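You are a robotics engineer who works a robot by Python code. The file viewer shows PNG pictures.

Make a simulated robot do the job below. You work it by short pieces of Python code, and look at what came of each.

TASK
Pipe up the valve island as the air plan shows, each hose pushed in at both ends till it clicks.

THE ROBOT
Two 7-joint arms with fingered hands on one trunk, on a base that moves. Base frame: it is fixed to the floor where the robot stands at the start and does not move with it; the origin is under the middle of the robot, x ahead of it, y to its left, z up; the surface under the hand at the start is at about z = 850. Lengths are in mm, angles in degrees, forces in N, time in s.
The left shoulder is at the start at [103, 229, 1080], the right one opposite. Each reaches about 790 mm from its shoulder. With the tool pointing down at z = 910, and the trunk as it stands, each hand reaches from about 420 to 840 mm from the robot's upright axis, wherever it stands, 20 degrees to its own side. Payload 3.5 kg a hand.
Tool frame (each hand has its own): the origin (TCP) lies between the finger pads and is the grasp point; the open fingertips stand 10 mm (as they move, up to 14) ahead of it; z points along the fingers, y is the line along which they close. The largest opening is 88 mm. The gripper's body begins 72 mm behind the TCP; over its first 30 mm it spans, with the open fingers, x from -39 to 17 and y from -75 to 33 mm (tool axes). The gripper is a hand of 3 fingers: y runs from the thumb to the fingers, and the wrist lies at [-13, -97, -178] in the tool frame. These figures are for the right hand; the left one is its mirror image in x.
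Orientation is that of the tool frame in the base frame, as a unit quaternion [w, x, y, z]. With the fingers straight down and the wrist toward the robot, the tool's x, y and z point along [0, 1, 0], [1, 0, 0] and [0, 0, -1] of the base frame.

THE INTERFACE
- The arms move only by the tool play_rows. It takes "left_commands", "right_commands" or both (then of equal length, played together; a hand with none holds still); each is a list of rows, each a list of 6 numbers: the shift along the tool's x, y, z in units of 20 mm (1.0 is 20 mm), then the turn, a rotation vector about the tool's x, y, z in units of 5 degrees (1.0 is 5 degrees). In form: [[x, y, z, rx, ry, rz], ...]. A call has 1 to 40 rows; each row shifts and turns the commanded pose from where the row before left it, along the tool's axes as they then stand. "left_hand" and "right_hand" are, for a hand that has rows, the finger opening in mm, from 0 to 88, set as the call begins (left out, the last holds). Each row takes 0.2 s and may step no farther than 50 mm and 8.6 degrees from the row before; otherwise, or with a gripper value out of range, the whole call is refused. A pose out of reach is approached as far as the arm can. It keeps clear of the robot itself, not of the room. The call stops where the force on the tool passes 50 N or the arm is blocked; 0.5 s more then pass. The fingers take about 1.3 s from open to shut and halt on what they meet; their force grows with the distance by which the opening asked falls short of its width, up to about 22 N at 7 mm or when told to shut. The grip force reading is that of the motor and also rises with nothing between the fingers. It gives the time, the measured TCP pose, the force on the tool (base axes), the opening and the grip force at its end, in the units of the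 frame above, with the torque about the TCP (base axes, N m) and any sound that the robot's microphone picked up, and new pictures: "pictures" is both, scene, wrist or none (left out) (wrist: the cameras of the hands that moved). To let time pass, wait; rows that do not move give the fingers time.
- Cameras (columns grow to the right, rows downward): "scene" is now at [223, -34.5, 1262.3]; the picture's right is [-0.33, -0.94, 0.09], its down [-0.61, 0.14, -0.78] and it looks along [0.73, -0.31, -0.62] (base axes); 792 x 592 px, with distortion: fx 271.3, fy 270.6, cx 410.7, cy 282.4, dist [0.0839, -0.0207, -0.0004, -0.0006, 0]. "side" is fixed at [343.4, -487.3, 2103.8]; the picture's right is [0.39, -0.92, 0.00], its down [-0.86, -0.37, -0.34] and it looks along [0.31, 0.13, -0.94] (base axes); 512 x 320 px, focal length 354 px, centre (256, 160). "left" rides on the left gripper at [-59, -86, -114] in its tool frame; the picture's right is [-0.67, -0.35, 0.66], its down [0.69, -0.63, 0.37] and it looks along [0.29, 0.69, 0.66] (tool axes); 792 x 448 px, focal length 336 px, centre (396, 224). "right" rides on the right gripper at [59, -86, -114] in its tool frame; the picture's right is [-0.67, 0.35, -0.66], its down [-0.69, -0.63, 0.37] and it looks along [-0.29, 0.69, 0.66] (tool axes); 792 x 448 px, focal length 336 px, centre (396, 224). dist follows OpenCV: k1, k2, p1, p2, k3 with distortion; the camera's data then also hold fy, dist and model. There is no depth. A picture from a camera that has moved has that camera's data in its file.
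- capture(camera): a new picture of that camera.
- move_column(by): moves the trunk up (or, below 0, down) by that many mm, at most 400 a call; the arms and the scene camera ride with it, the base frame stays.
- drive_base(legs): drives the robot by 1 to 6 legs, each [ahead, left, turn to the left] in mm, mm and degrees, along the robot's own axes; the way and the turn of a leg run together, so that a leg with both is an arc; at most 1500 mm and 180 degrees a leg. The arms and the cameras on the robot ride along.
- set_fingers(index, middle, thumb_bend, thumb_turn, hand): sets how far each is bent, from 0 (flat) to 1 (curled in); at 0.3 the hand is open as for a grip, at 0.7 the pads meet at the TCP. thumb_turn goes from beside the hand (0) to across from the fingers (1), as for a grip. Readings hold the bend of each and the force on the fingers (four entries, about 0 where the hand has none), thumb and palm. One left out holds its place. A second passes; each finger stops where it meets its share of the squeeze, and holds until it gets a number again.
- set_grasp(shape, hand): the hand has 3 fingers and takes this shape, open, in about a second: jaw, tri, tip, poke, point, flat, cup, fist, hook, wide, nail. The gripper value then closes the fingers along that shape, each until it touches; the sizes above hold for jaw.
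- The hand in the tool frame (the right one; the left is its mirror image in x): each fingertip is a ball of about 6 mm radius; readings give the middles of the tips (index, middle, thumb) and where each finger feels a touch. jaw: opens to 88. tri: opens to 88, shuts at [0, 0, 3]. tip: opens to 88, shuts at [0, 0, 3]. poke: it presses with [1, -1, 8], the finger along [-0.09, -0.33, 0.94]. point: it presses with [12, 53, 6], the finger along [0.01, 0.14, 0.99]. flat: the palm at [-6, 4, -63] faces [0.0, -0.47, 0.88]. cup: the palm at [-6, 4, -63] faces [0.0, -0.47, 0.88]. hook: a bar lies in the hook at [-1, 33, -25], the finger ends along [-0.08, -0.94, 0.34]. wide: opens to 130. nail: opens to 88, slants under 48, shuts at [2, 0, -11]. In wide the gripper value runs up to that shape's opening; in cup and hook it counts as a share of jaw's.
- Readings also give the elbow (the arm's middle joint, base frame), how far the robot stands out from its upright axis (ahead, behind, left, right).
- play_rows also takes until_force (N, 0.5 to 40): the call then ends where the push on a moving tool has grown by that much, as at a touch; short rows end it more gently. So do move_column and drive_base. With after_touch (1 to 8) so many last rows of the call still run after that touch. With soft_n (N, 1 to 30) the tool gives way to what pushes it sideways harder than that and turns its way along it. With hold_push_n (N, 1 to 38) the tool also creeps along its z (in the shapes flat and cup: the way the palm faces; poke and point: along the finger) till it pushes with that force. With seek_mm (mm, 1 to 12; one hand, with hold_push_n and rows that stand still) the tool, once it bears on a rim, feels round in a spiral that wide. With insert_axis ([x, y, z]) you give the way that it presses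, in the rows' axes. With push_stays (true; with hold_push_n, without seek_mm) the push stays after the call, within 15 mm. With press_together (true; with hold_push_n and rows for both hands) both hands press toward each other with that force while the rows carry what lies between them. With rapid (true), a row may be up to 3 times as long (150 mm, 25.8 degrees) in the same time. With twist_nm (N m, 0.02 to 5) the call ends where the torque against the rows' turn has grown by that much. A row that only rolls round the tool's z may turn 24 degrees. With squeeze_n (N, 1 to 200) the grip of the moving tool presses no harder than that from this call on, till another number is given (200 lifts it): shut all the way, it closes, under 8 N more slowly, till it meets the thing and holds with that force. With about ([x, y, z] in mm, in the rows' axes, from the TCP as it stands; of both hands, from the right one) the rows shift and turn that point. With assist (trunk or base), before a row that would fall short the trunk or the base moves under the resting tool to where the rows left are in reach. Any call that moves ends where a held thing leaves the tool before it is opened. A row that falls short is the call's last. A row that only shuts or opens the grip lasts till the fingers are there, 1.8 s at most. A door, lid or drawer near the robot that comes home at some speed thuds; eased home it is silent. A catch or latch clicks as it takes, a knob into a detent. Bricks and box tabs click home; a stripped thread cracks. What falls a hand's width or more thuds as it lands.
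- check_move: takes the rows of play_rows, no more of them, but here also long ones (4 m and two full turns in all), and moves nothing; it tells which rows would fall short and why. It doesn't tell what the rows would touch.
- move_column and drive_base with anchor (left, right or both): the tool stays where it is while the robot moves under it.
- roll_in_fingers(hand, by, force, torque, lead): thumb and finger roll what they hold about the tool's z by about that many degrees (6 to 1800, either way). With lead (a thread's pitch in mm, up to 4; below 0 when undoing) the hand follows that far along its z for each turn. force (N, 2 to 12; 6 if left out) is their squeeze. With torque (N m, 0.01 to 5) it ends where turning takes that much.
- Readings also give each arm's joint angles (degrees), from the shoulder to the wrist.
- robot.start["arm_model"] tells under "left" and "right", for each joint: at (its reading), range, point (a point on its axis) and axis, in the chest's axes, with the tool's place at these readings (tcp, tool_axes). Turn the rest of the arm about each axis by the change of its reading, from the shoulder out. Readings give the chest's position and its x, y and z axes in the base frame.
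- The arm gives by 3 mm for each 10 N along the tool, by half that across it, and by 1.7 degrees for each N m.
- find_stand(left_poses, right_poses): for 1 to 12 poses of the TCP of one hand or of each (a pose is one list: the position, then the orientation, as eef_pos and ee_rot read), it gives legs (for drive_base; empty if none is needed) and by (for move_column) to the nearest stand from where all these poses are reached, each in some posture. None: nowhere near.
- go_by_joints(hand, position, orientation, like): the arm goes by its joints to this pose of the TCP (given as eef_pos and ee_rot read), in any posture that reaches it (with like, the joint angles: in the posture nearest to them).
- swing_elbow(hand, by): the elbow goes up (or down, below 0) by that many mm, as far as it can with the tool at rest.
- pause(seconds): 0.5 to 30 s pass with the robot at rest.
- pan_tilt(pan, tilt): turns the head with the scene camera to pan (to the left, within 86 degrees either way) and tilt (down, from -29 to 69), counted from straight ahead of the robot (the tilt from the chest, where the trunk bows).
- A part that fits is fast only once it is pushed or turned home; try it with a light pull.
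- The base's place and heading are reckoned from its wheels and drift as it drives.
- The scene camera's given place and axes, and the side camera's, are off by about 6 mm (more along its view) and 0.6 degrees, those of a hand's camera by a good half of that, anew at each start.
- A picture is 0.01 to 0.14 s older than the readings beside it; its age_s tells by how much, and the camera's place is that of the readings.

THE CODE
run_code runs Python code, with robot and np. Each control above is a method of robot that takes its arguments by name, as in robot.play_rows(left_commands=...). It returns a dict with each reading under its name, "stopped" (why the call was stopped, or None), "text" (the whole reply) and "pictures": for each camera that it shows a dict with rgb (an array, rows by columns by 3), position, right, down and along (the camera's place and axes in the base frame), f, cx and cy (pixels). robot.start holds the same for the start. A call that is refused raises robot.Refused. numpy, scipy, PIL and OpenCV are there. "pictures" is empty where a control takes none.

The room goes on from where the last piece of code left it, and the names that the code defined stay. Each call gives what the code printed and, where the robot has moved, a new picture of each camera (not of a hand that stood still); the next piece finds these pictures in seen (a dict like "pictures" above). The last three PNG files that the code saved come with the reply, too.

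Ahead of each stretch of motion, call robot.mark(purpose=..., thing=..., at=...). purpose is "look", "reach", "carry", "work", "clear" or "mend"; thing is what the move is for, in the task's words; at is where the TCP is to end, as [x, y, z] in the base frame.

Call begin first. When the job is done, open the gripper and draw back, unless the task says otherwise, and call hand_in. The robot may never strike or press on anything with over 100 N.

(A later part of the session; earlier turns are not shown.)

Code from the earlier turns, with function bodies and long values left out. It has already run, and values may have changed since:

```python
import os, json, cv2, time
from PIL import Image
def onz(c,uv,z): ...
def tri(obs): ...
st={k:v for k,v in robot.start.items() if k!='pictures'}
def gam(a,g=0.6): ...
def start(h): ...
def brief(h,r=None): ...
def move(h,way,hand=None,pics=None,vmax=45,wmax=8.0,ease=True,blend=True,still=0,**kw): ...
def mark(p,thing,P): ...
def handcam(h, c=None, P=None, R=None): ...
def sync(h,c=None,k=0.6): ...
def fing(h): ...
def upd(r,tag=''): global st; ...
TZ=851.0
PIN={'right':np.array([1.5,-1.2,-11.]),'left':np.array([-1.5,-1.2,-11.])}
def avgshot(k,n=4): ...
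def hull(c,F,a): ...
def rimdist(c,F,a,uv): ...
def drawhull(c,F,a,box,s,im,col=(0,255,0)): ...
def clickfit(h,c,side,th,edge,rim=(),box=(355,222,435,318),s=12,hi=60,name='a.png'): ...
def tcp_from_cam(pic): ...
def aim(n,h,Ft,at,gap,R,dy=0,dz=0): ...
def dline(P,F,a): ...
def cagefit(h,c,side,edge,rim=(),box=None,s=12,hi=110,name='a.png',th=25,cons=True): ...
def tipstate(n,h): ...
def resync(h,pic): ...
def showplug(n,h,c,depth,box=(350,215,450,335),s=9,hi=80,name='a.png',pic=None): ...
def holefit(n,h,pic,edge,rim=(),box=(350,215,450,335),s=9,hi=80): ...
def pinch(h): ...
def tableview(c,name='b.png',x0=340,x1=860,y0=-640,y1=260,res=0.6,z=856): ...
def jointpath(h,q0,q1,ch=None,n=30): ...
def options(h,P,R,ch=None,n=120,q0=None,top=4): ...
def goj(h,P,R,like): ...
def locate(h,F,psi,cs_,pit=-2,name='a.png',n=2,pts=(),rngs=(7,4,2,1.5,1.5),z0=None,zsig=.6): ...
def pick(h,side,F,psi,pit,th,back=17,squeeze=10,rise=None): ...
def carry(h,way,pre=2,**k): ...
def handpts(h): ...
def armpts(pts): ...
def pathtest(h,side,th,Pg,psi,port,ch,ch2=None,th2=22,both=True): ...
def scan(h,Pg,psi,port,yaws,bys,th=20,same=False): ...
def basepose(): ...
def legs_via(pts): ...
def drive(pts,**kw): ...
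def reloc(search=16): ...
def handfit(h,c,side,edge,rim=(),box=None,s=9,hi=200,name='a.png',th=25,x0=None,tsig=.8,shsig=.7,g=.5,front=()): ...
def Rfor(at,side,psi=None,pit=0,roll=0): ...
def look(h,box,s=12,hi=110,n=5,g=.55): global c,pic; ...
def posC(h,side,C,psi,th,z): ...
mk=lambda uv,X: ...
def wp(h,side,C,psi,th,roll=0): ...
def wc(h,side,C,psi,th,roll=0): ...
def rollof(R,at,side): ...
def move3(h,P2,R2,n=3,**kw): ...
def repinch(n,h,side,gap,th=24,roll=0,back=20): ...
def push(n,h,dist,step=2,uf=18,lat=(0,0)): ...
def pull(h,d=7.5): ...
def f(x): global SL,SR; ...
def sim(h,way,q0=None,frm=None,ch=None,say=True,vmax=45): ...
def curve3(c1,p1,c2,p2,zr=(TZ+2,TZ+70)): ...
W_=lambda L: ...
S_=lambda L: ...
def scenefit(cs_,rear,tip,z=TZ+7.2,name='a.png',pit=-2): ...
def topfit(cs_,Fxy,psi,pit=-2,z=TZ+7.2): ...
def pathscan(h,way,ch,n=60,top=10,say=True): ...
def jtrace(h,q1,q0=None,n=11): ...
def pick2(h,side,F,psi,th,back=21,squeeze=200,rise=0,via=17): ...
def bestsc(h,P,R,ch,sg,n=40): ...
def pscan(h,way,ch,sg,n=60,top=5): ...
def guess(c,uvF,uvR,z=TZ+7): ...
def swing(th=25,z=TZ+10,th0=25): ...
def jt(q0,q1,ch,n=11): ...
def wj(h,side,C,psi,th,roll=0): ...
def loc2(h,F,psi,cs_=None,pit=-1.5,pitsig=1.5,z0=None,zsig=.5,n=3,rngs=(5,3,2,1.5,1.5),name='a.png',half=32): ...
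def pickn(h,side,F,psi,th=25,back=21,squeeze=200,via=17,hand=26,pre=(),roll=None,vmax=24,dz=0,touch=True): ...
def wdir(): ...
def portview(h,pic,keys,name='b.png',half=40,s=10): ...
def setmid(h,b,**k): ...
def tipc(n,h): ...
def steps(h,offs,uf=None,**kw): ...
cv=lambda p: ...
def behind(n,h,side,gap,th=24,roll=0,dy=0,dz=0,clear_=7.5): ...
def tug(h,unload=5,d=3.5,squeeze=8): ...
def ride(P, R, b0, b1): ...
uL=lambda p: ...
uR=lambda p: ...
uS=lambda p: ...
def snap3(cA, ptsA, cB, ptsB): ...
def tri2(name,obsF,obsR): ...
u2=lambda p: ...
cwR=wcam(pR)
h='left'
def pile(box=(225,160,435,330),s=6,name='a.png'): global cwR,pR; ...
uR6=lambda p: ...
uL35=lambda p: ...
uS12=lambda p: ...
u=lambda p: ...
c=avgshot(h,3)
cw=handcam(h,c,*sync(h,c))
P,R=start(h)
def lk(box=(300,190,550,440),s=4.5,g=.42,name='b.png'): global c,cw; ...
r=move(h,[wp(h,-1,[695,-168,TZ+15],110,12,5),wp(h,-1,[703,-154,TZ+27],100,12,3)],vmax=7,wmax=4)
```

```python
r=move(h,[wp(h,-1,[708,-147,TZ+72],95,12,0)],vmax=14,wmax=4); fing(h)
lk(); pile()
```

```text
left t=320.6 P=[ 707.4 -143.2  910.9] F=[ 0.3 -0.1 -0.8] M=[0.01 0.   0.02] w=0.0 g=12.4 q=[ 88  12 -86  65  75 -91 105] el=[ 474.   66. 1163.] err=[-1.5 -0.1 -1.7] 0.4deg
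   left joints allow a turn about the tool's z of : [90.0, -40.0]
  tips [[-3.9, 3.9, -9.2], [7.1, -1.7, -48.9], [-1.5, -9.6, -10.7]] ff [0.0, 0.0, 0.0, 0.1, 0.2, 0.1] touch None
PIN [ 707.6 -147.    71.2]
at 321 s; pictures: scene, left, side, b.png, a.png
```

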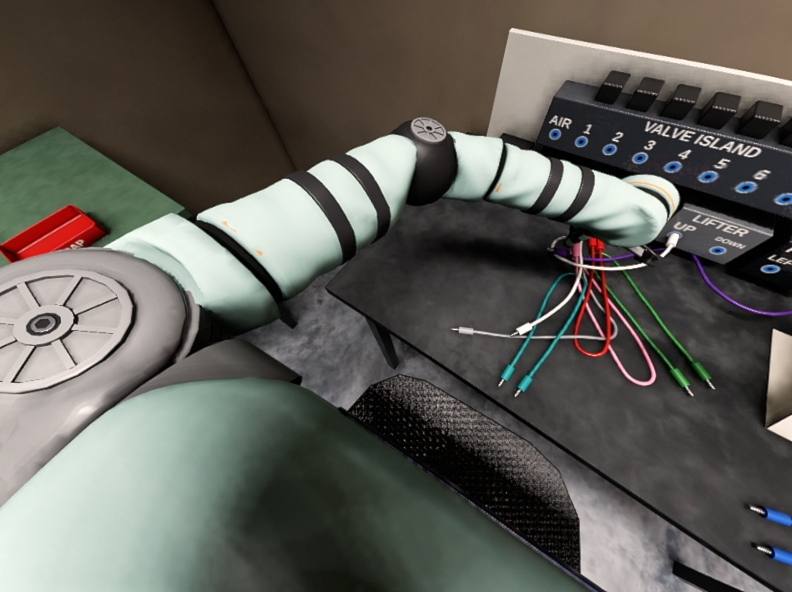

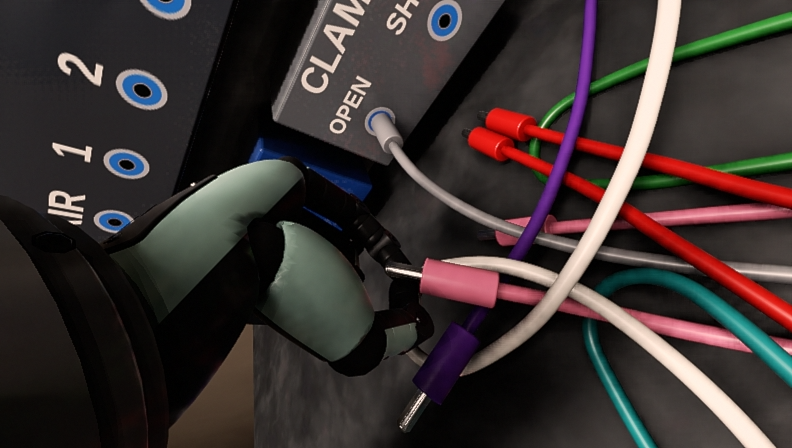

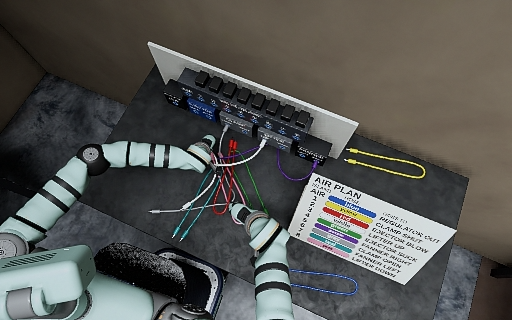

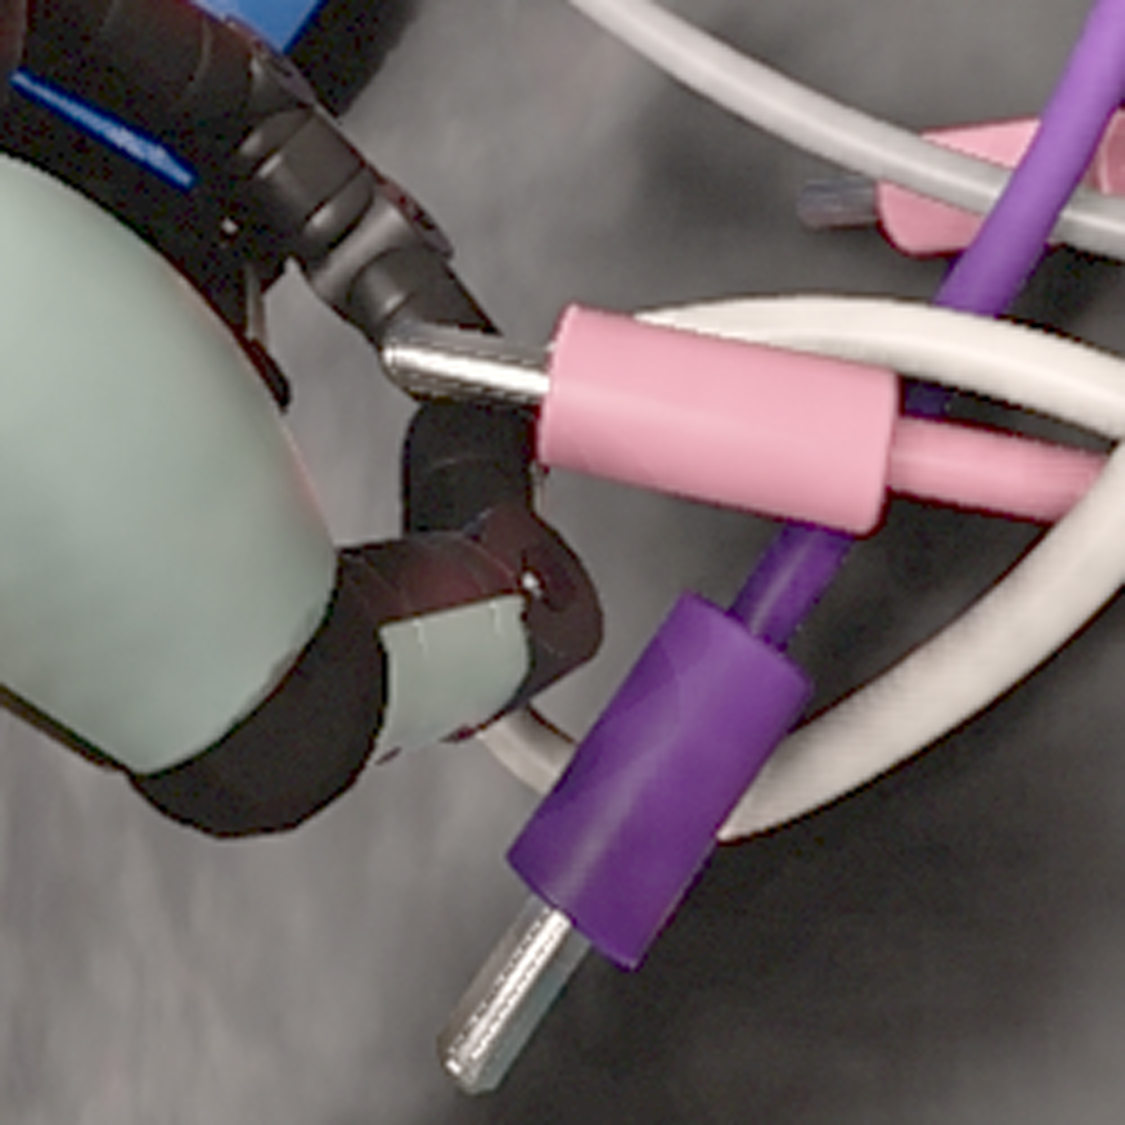

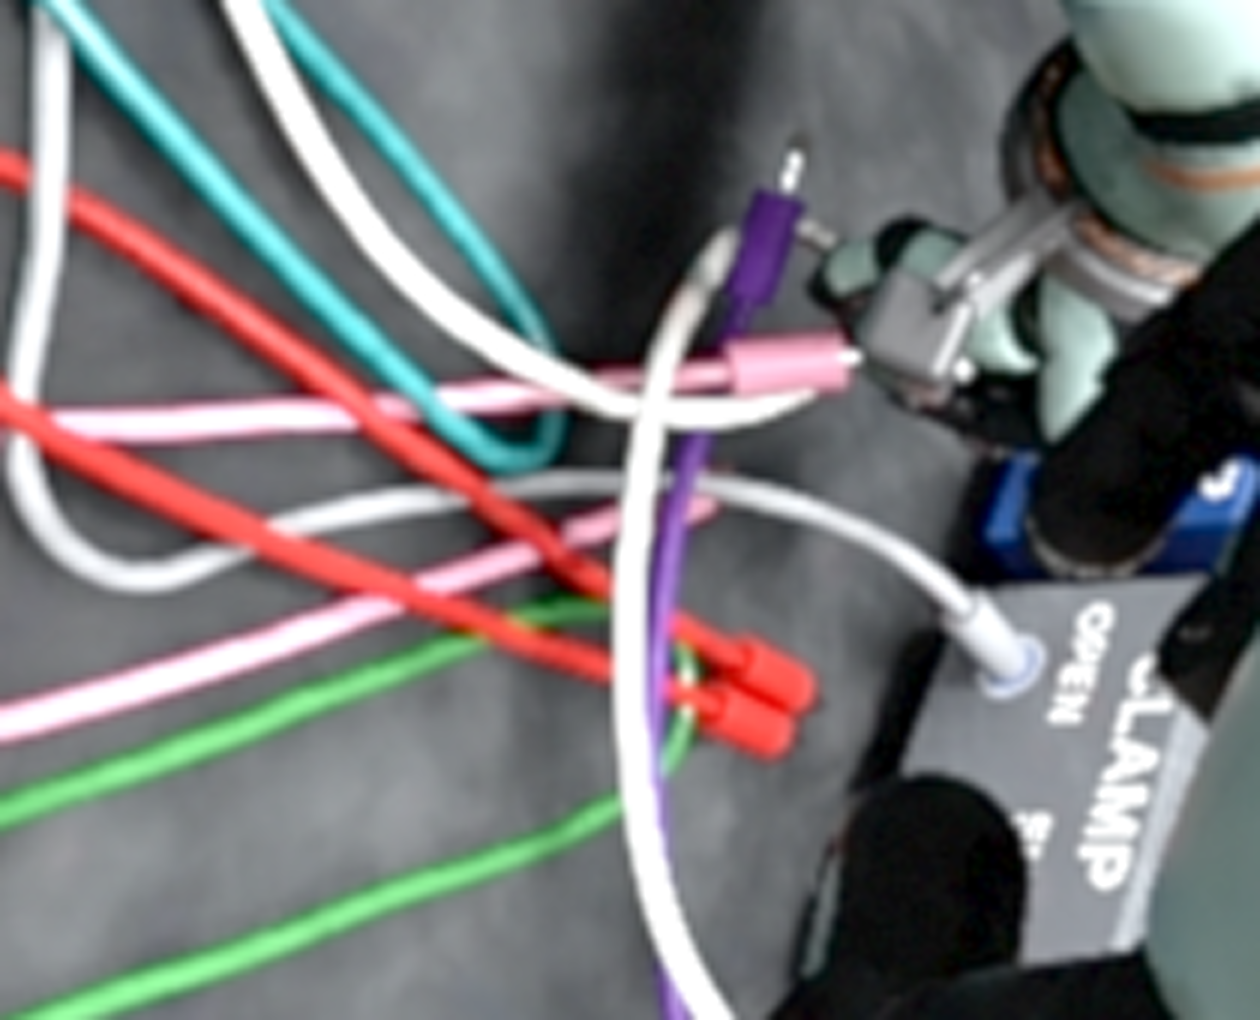

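```python
way=[wp(h,-1,[708,-128,TZ+125],88,12,-8)]; sim(h,way)
r=move(h,way,vmax=16,wmax=4); fing(h)
lk(); pile((225,140,455,330),5.5)
```

```text
0 q [ 95  22 -91  80  71 -87 107] minscore 40 lim 40 arm 211 hand 82 body 210
left t=322.0 P=[ 709.1 -124.1  965.5] F=[ 0.8 -1.4 -1.7] M=[ 0.   -0.01  0.04] w=0.0 g=19.6 q=[ 92  23 -87  82  70 -91 108] el=[ 477.  112. 1195.] err=[-1.7  0.2 -0.3] 0.2deg
   left joints allow a turn about the tool's z of : [110.0, -70.0]
  tips [[-3.4, 2.8, -9.1], [7.1, -1.7, -48.9], [-1.5, -9.6, -10.7]] ff [0.1, 0.0, 0.0, 0.0, 0.1, 0.1] touch None
PIN [ 707.7 -128.   124.9]
at 323 s; pictures: scene, left, side, b.png, a.png
```

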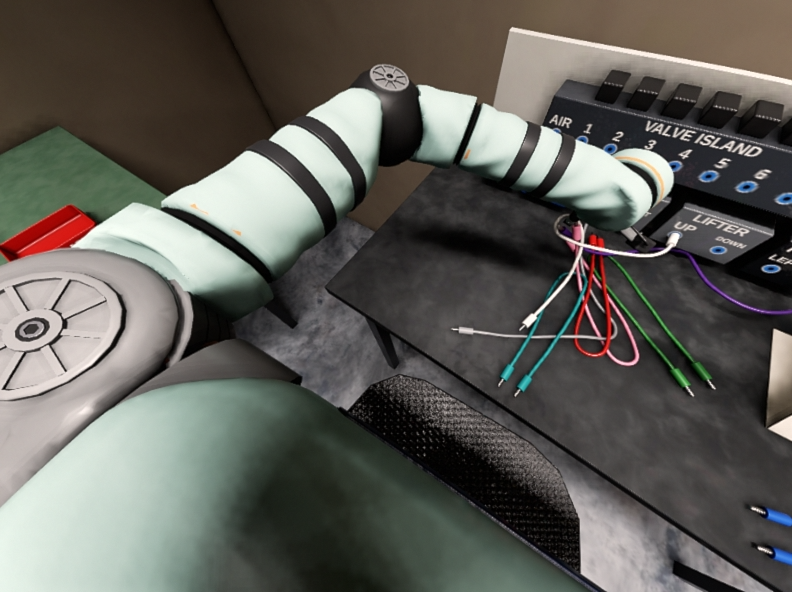

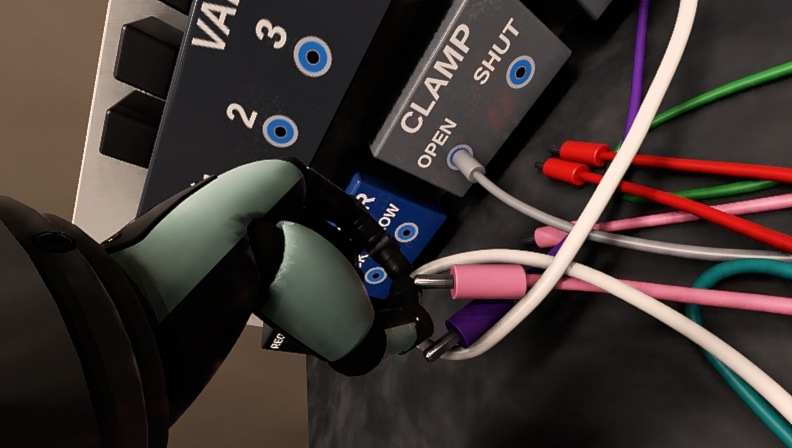

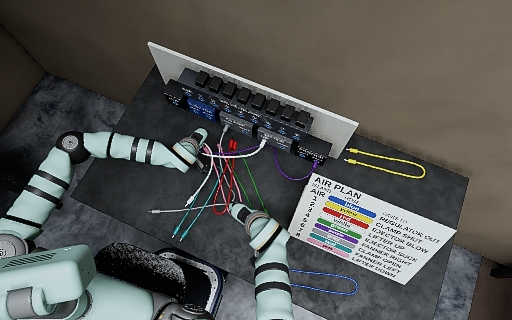

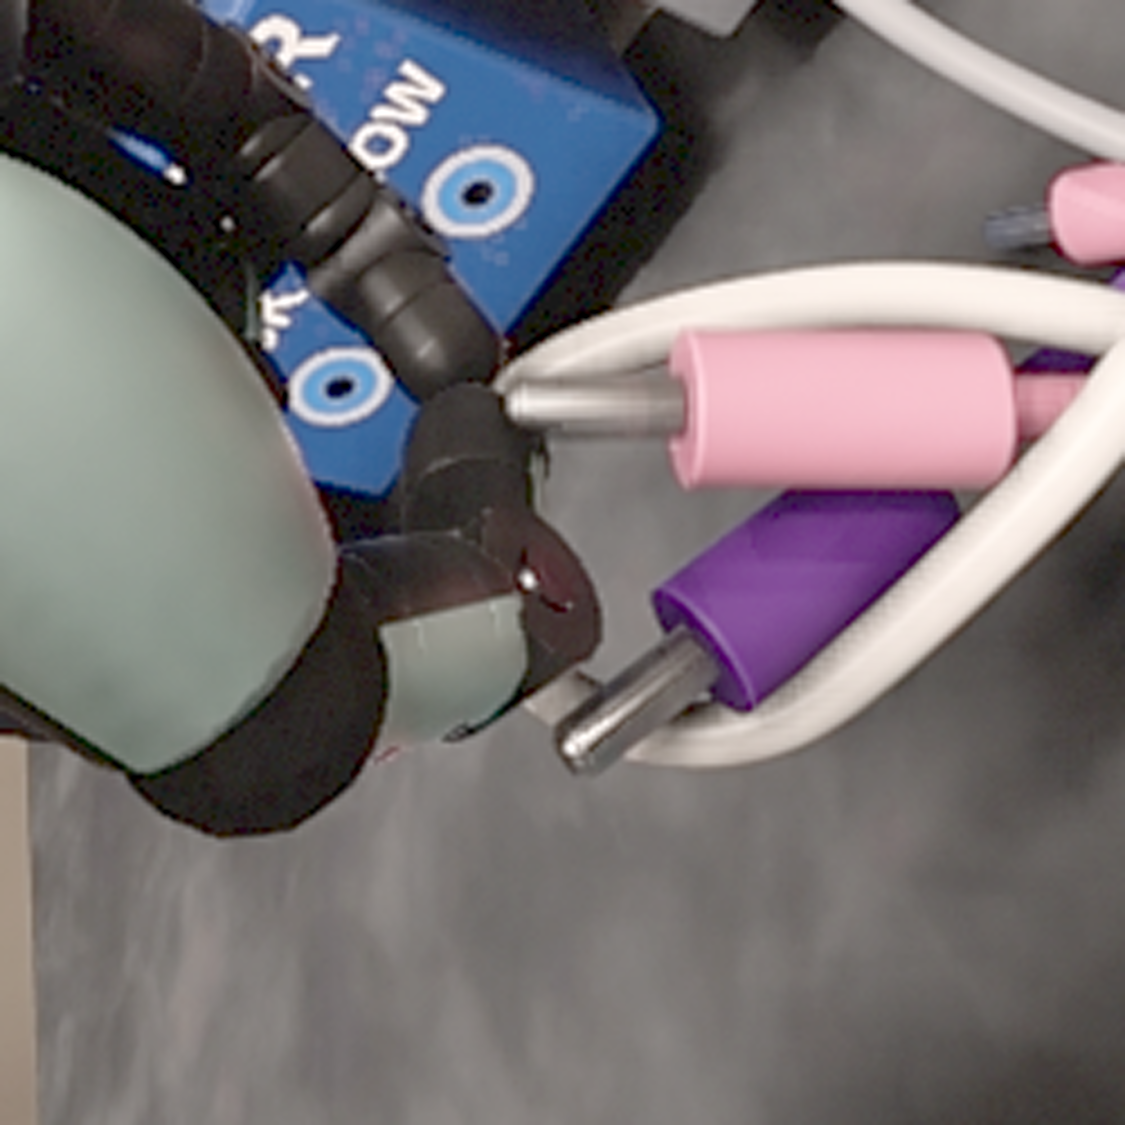

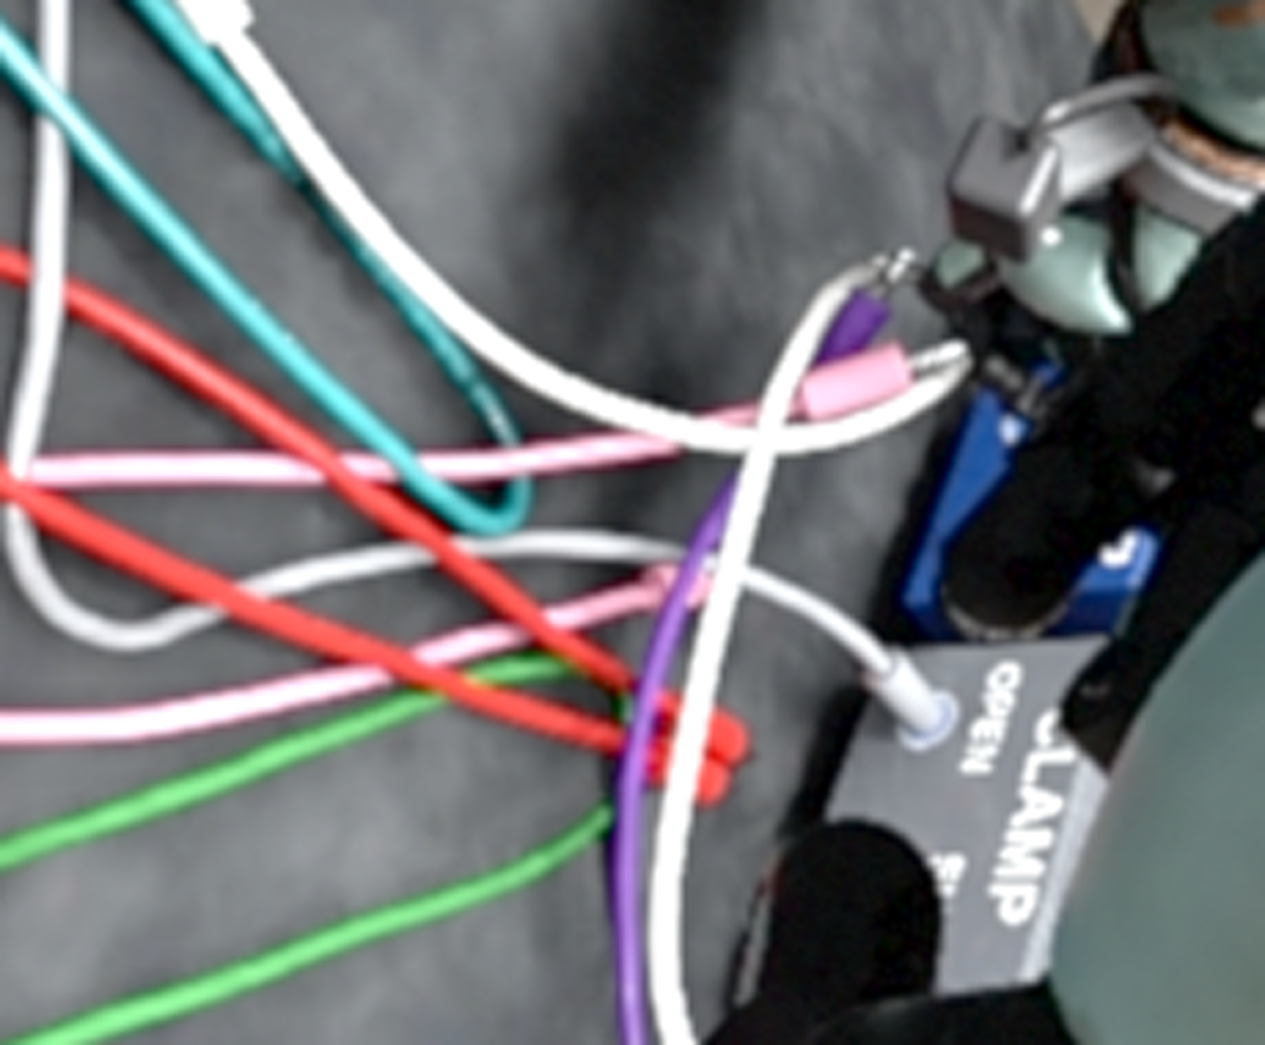

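```python
way=[wp(h,-1,[706,-103,TZ+120],86,12,-10)]
r=move(h,way,vmax=8,wmax=4); fing(h)
lk(); pile((225,140,455,330),5.5)
```

```text
left t=324.5 P=[708.1 -99.5 960.6] F=[-0.6 -1.8 -1.1] M=[-0.04  0.02  0.06] w=0.0 g=19.8 q=[ 90  28 -88  88  65 -89 108] el=[ 473.  144. 1195.] err=[-1.2 -0.1 -0.3] 0.2deg
   left joints allow a turn about the tool's z of : [120.0, -60.0]
  tips [[-3.4, 2.8, -9.1], [7.1, -1.7, -48.9], [-1.5, -9.6, -10.7]] ff [0.0, 0.0, 0.1, 0.1, 0.0, 0.0] touch None
PIN [ 705.6 -102.5  120.1]
at 324 s; pictures: scene, left, side, b.png, a.png
```

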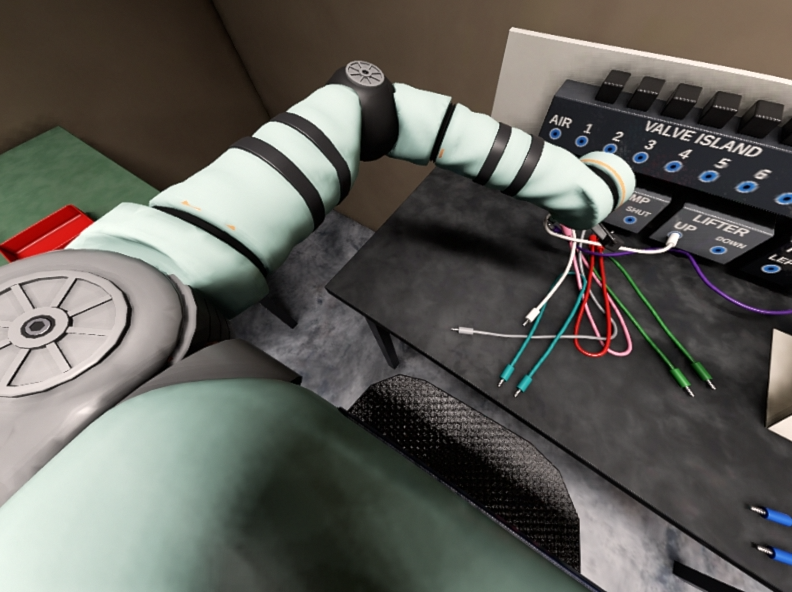

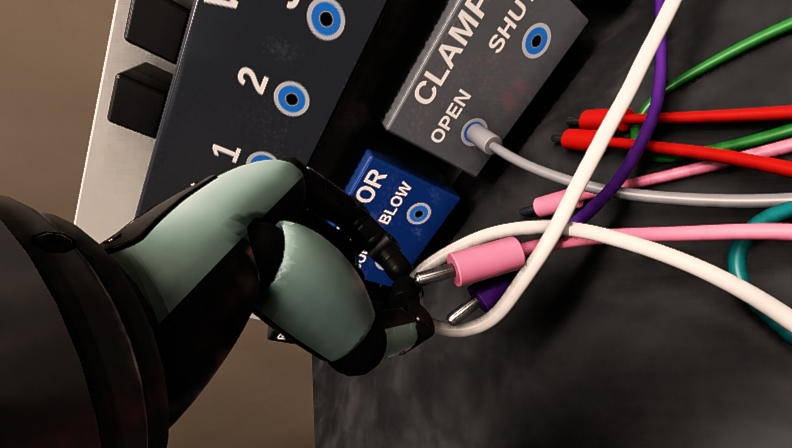

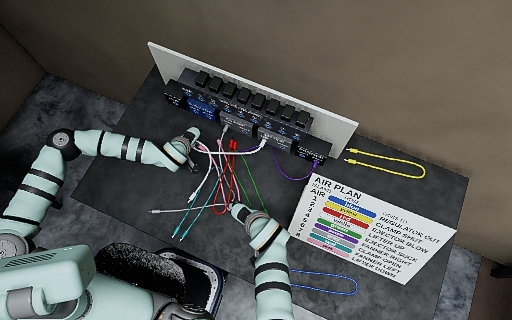

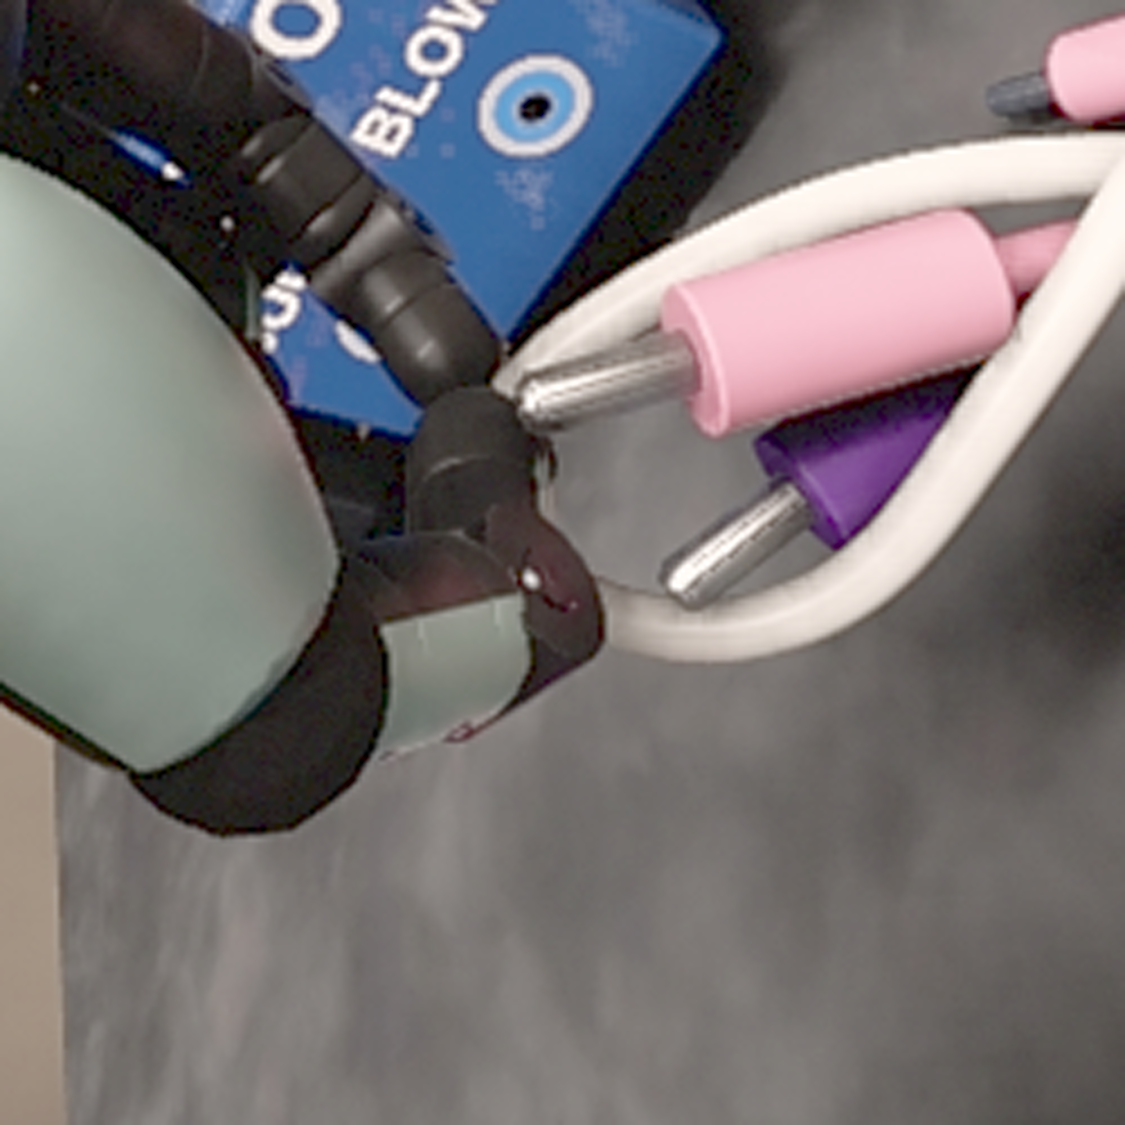

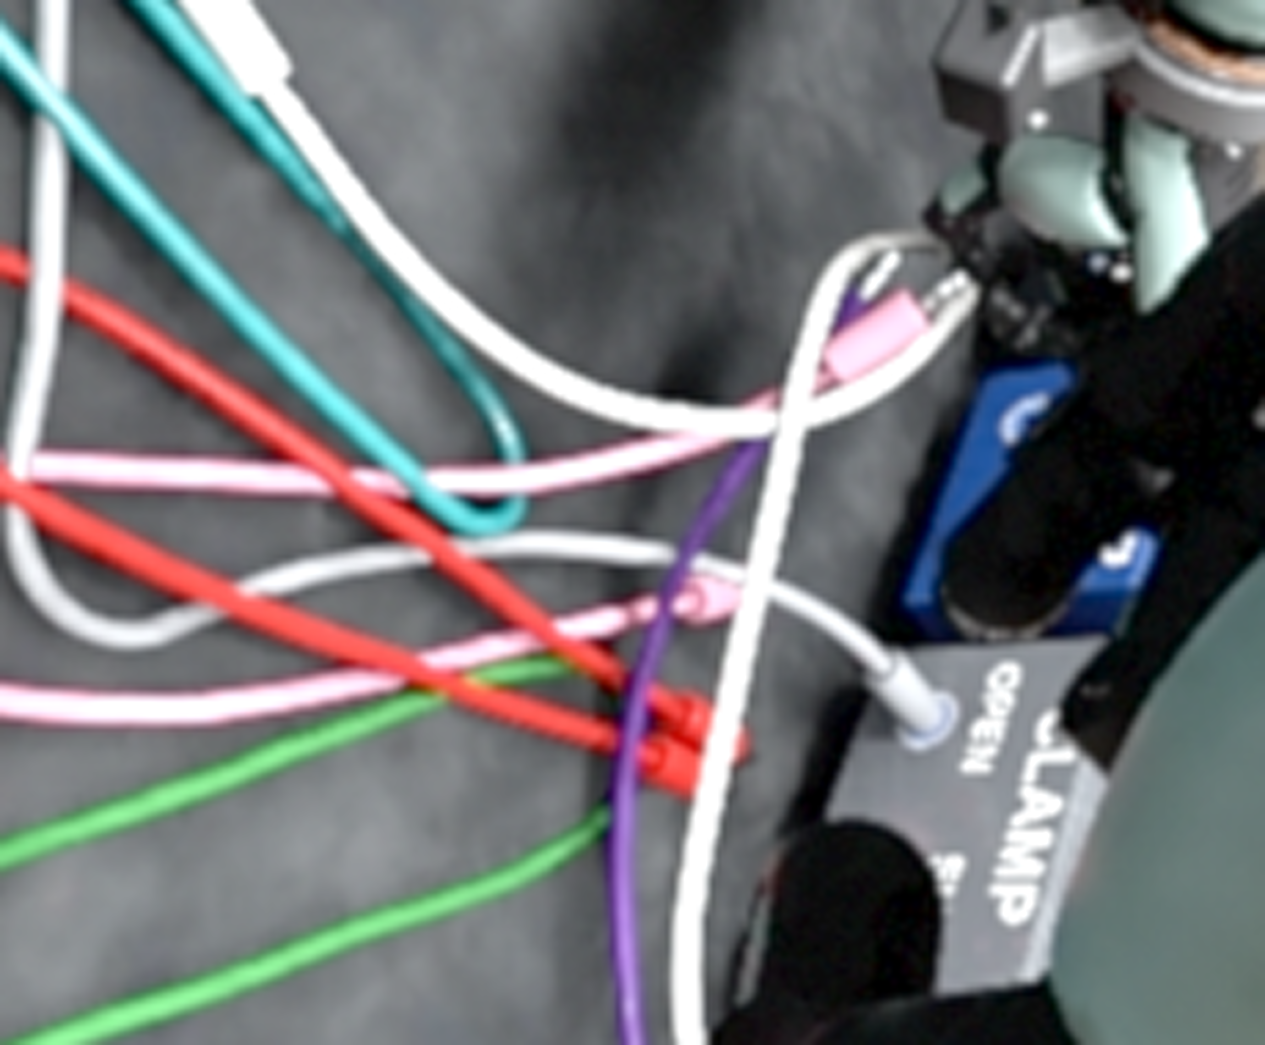

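```python
way=[wp(h,-1,[706,-88,TZ+124],72,12,-10)]
r=move(h,way,vmax=7,wmax=5); fing(h)
lk(); pile((225,140,455,330),5.5)
```

```text
left t=325.7 P=[708.5 -87.  965.1] F=[ 0.9 -1.5 -0.8] M=[-0.01 -0.01  0.04] w=0.0 g=20.3 q=[ 89  36 -88  93  58 -73  92] el=[ 469.  182. 1204.] err=[-1.5 -1.7  0.2] 0.2deg
   left joints allow a turn about the tool's z of : [120.0, -70.0]
  tips [[-3.1, 2.9, -10.6], [7.1, -1.7, -48.9], [-3.3, -9.9, -11.2]] ff [0.0, 0.0, 0.0, 0.0, 0.0, 0.0] touch None
PIN [705.2 -88.7 123.5]
at 326 s; pictures: scene, left, side, b.png, a.png
```

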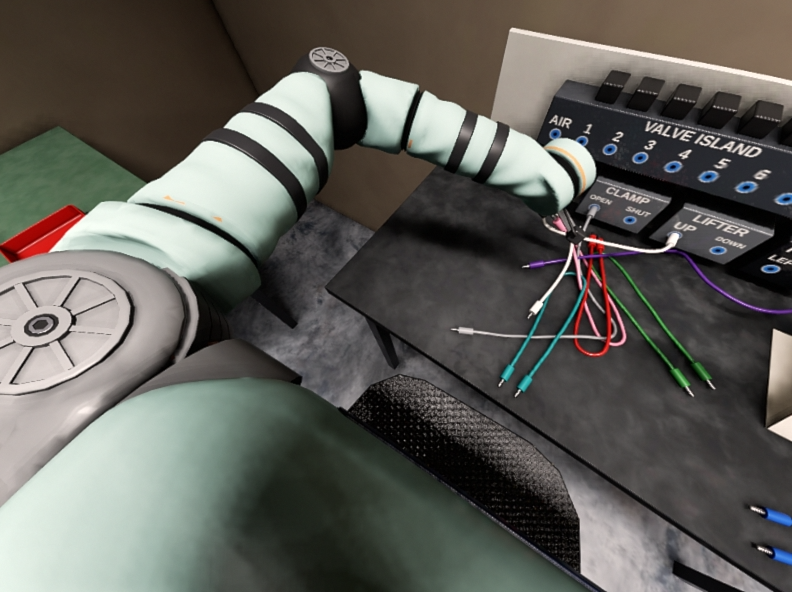

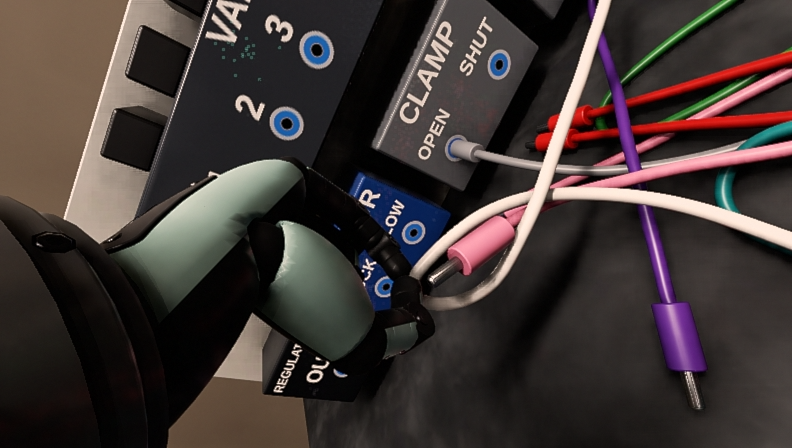

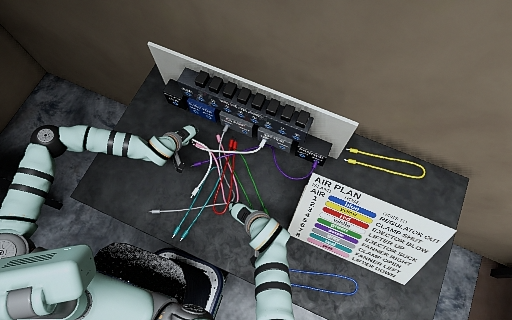

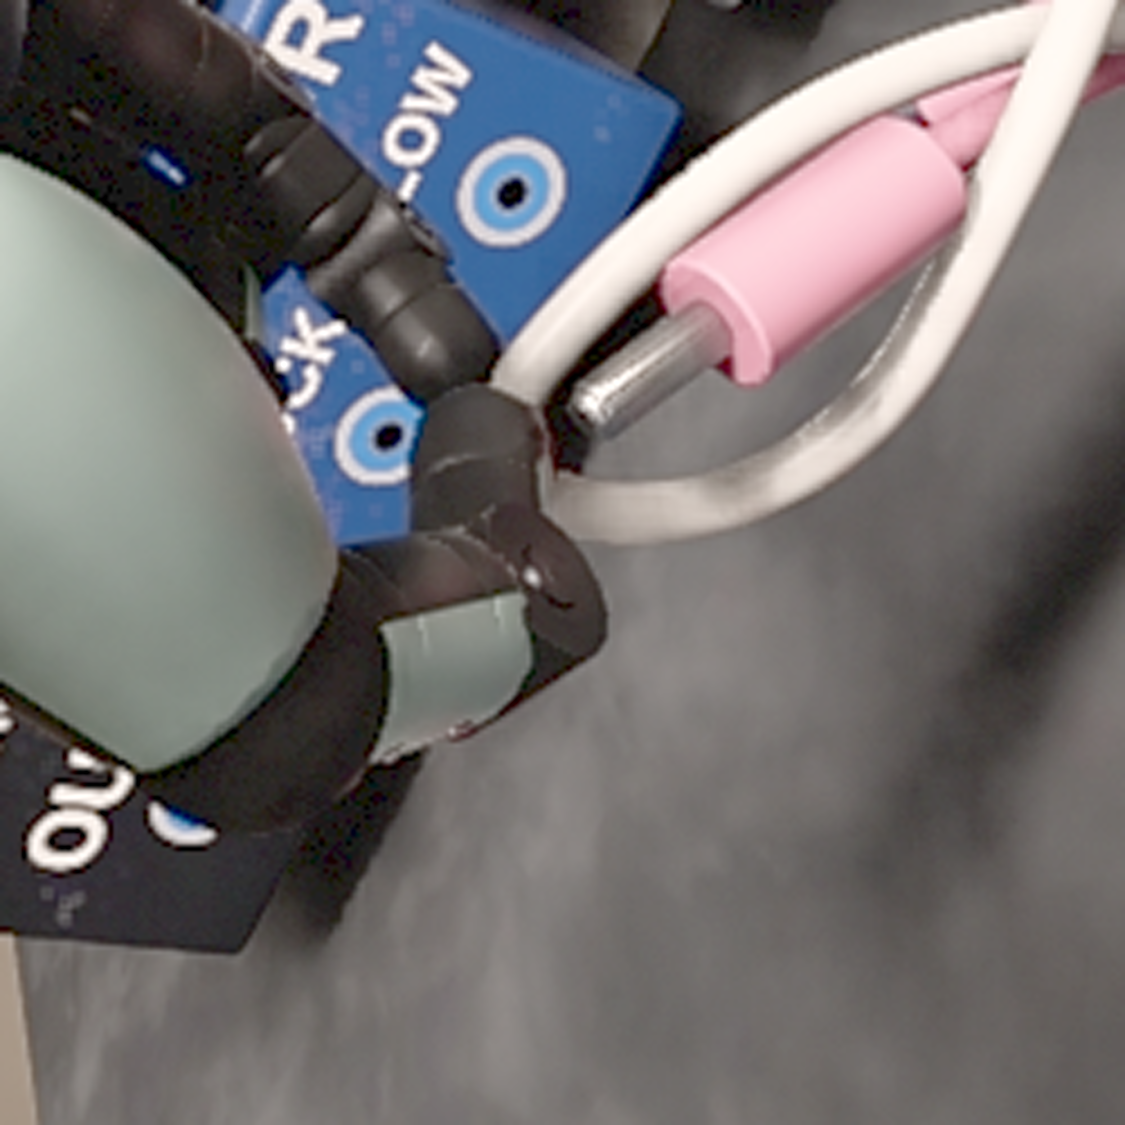

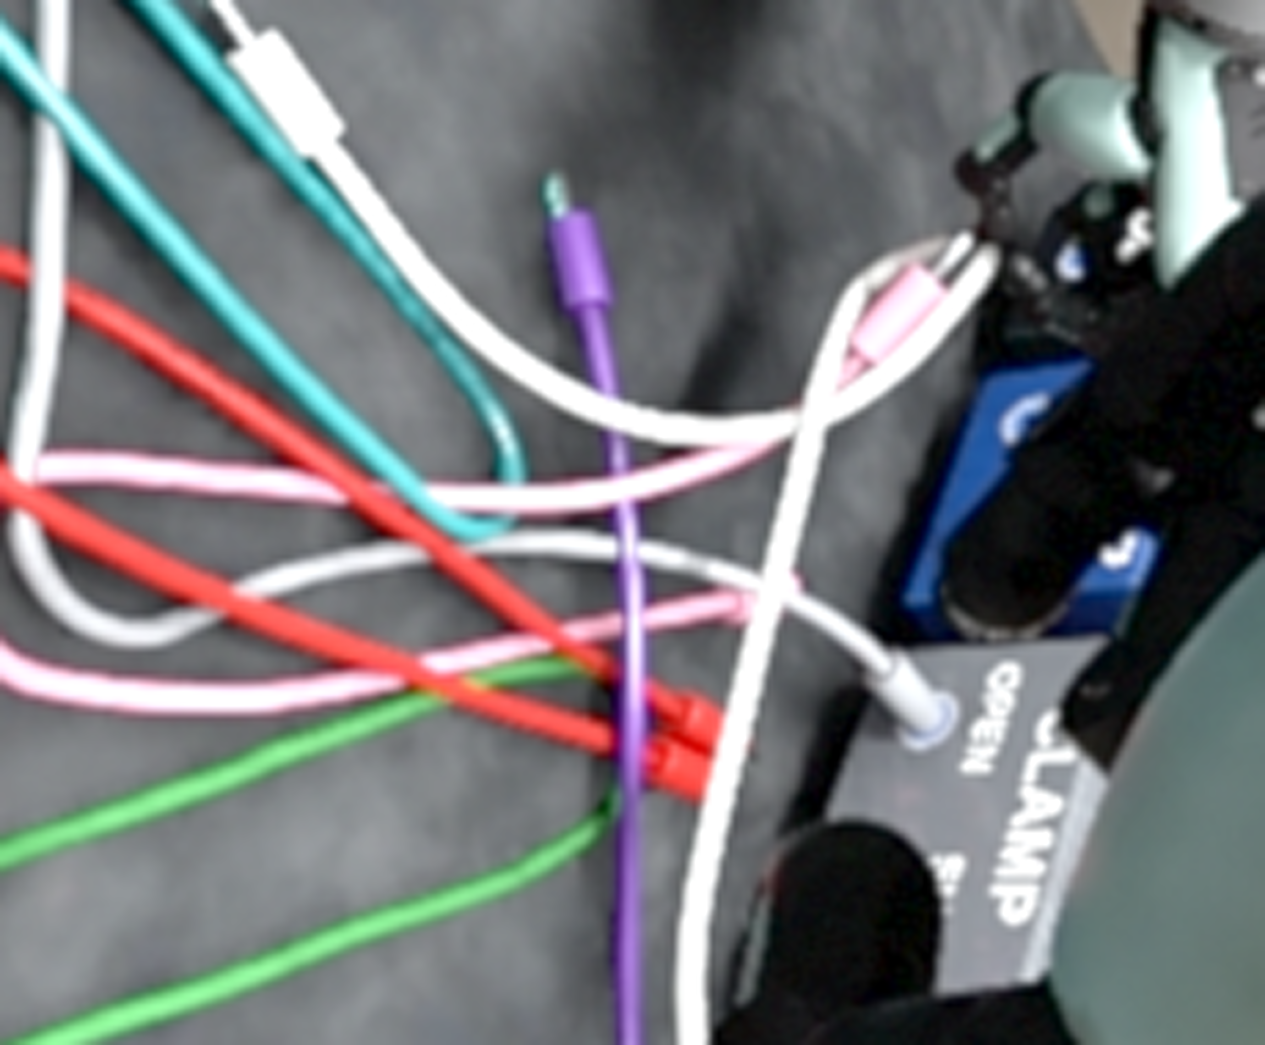

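```python
for C,psi,th,ro in [([722,-128,150],108,12,10),([722,-128,150],112,5,15),([715,-125,160],120,5,15)]:
    C=np.array(C,float)+[0,0,TZ]; sim(h,[wp(h,-1,C,psi,th,ro)])
```

```text
0 q [101  11 -89  50 104 -98 101] minscore 30 lim 30 arm 183 hand 60 body 183
0 q [102  14 -92  50 111 -92 103] minscore 30 lim 30 arm 179 hand 60 body 186
0 q [103  15 -92  52 114 -97 113] minscore 32 lim 32 arm 185 hand 69 body 183
at 326 s; pictures: none, as the robot has not moved
```

```python
r=move(h,[wp(h,-1,[722,-125,TZ+145],112,5,15)],vmax=10,wmax=6); fing(h)
lk(); pile((225,140,455,330),5.5)
```

```text
left t=328.4 P=[ 720.3 -122.8  985.5] F=[ 0.6 -0.3 -0.3] M=[0.01 0.   0.  ] w=0.0 g=8.9 q=[ 97  15 -81  53 103 -99 106] el=[ 475.   66. 1214.] err=[0.8 0.5 0.3] 0.3deg
   left joints allow a turn about the tool's z of : [90.0, -20.0]
  tips [[-3.1, 2.9, -10.6], [7.1, -1.7, -48.9], [-1.5, -8.8, -11.9]] ff [0.0, 0.1, 0.0, 0.0, 0.0, 0.0] touch None
PIN [ 722.7 -124.2  145.1]
at 328 s; pictures: scene, left, side, b.png, a.png
```

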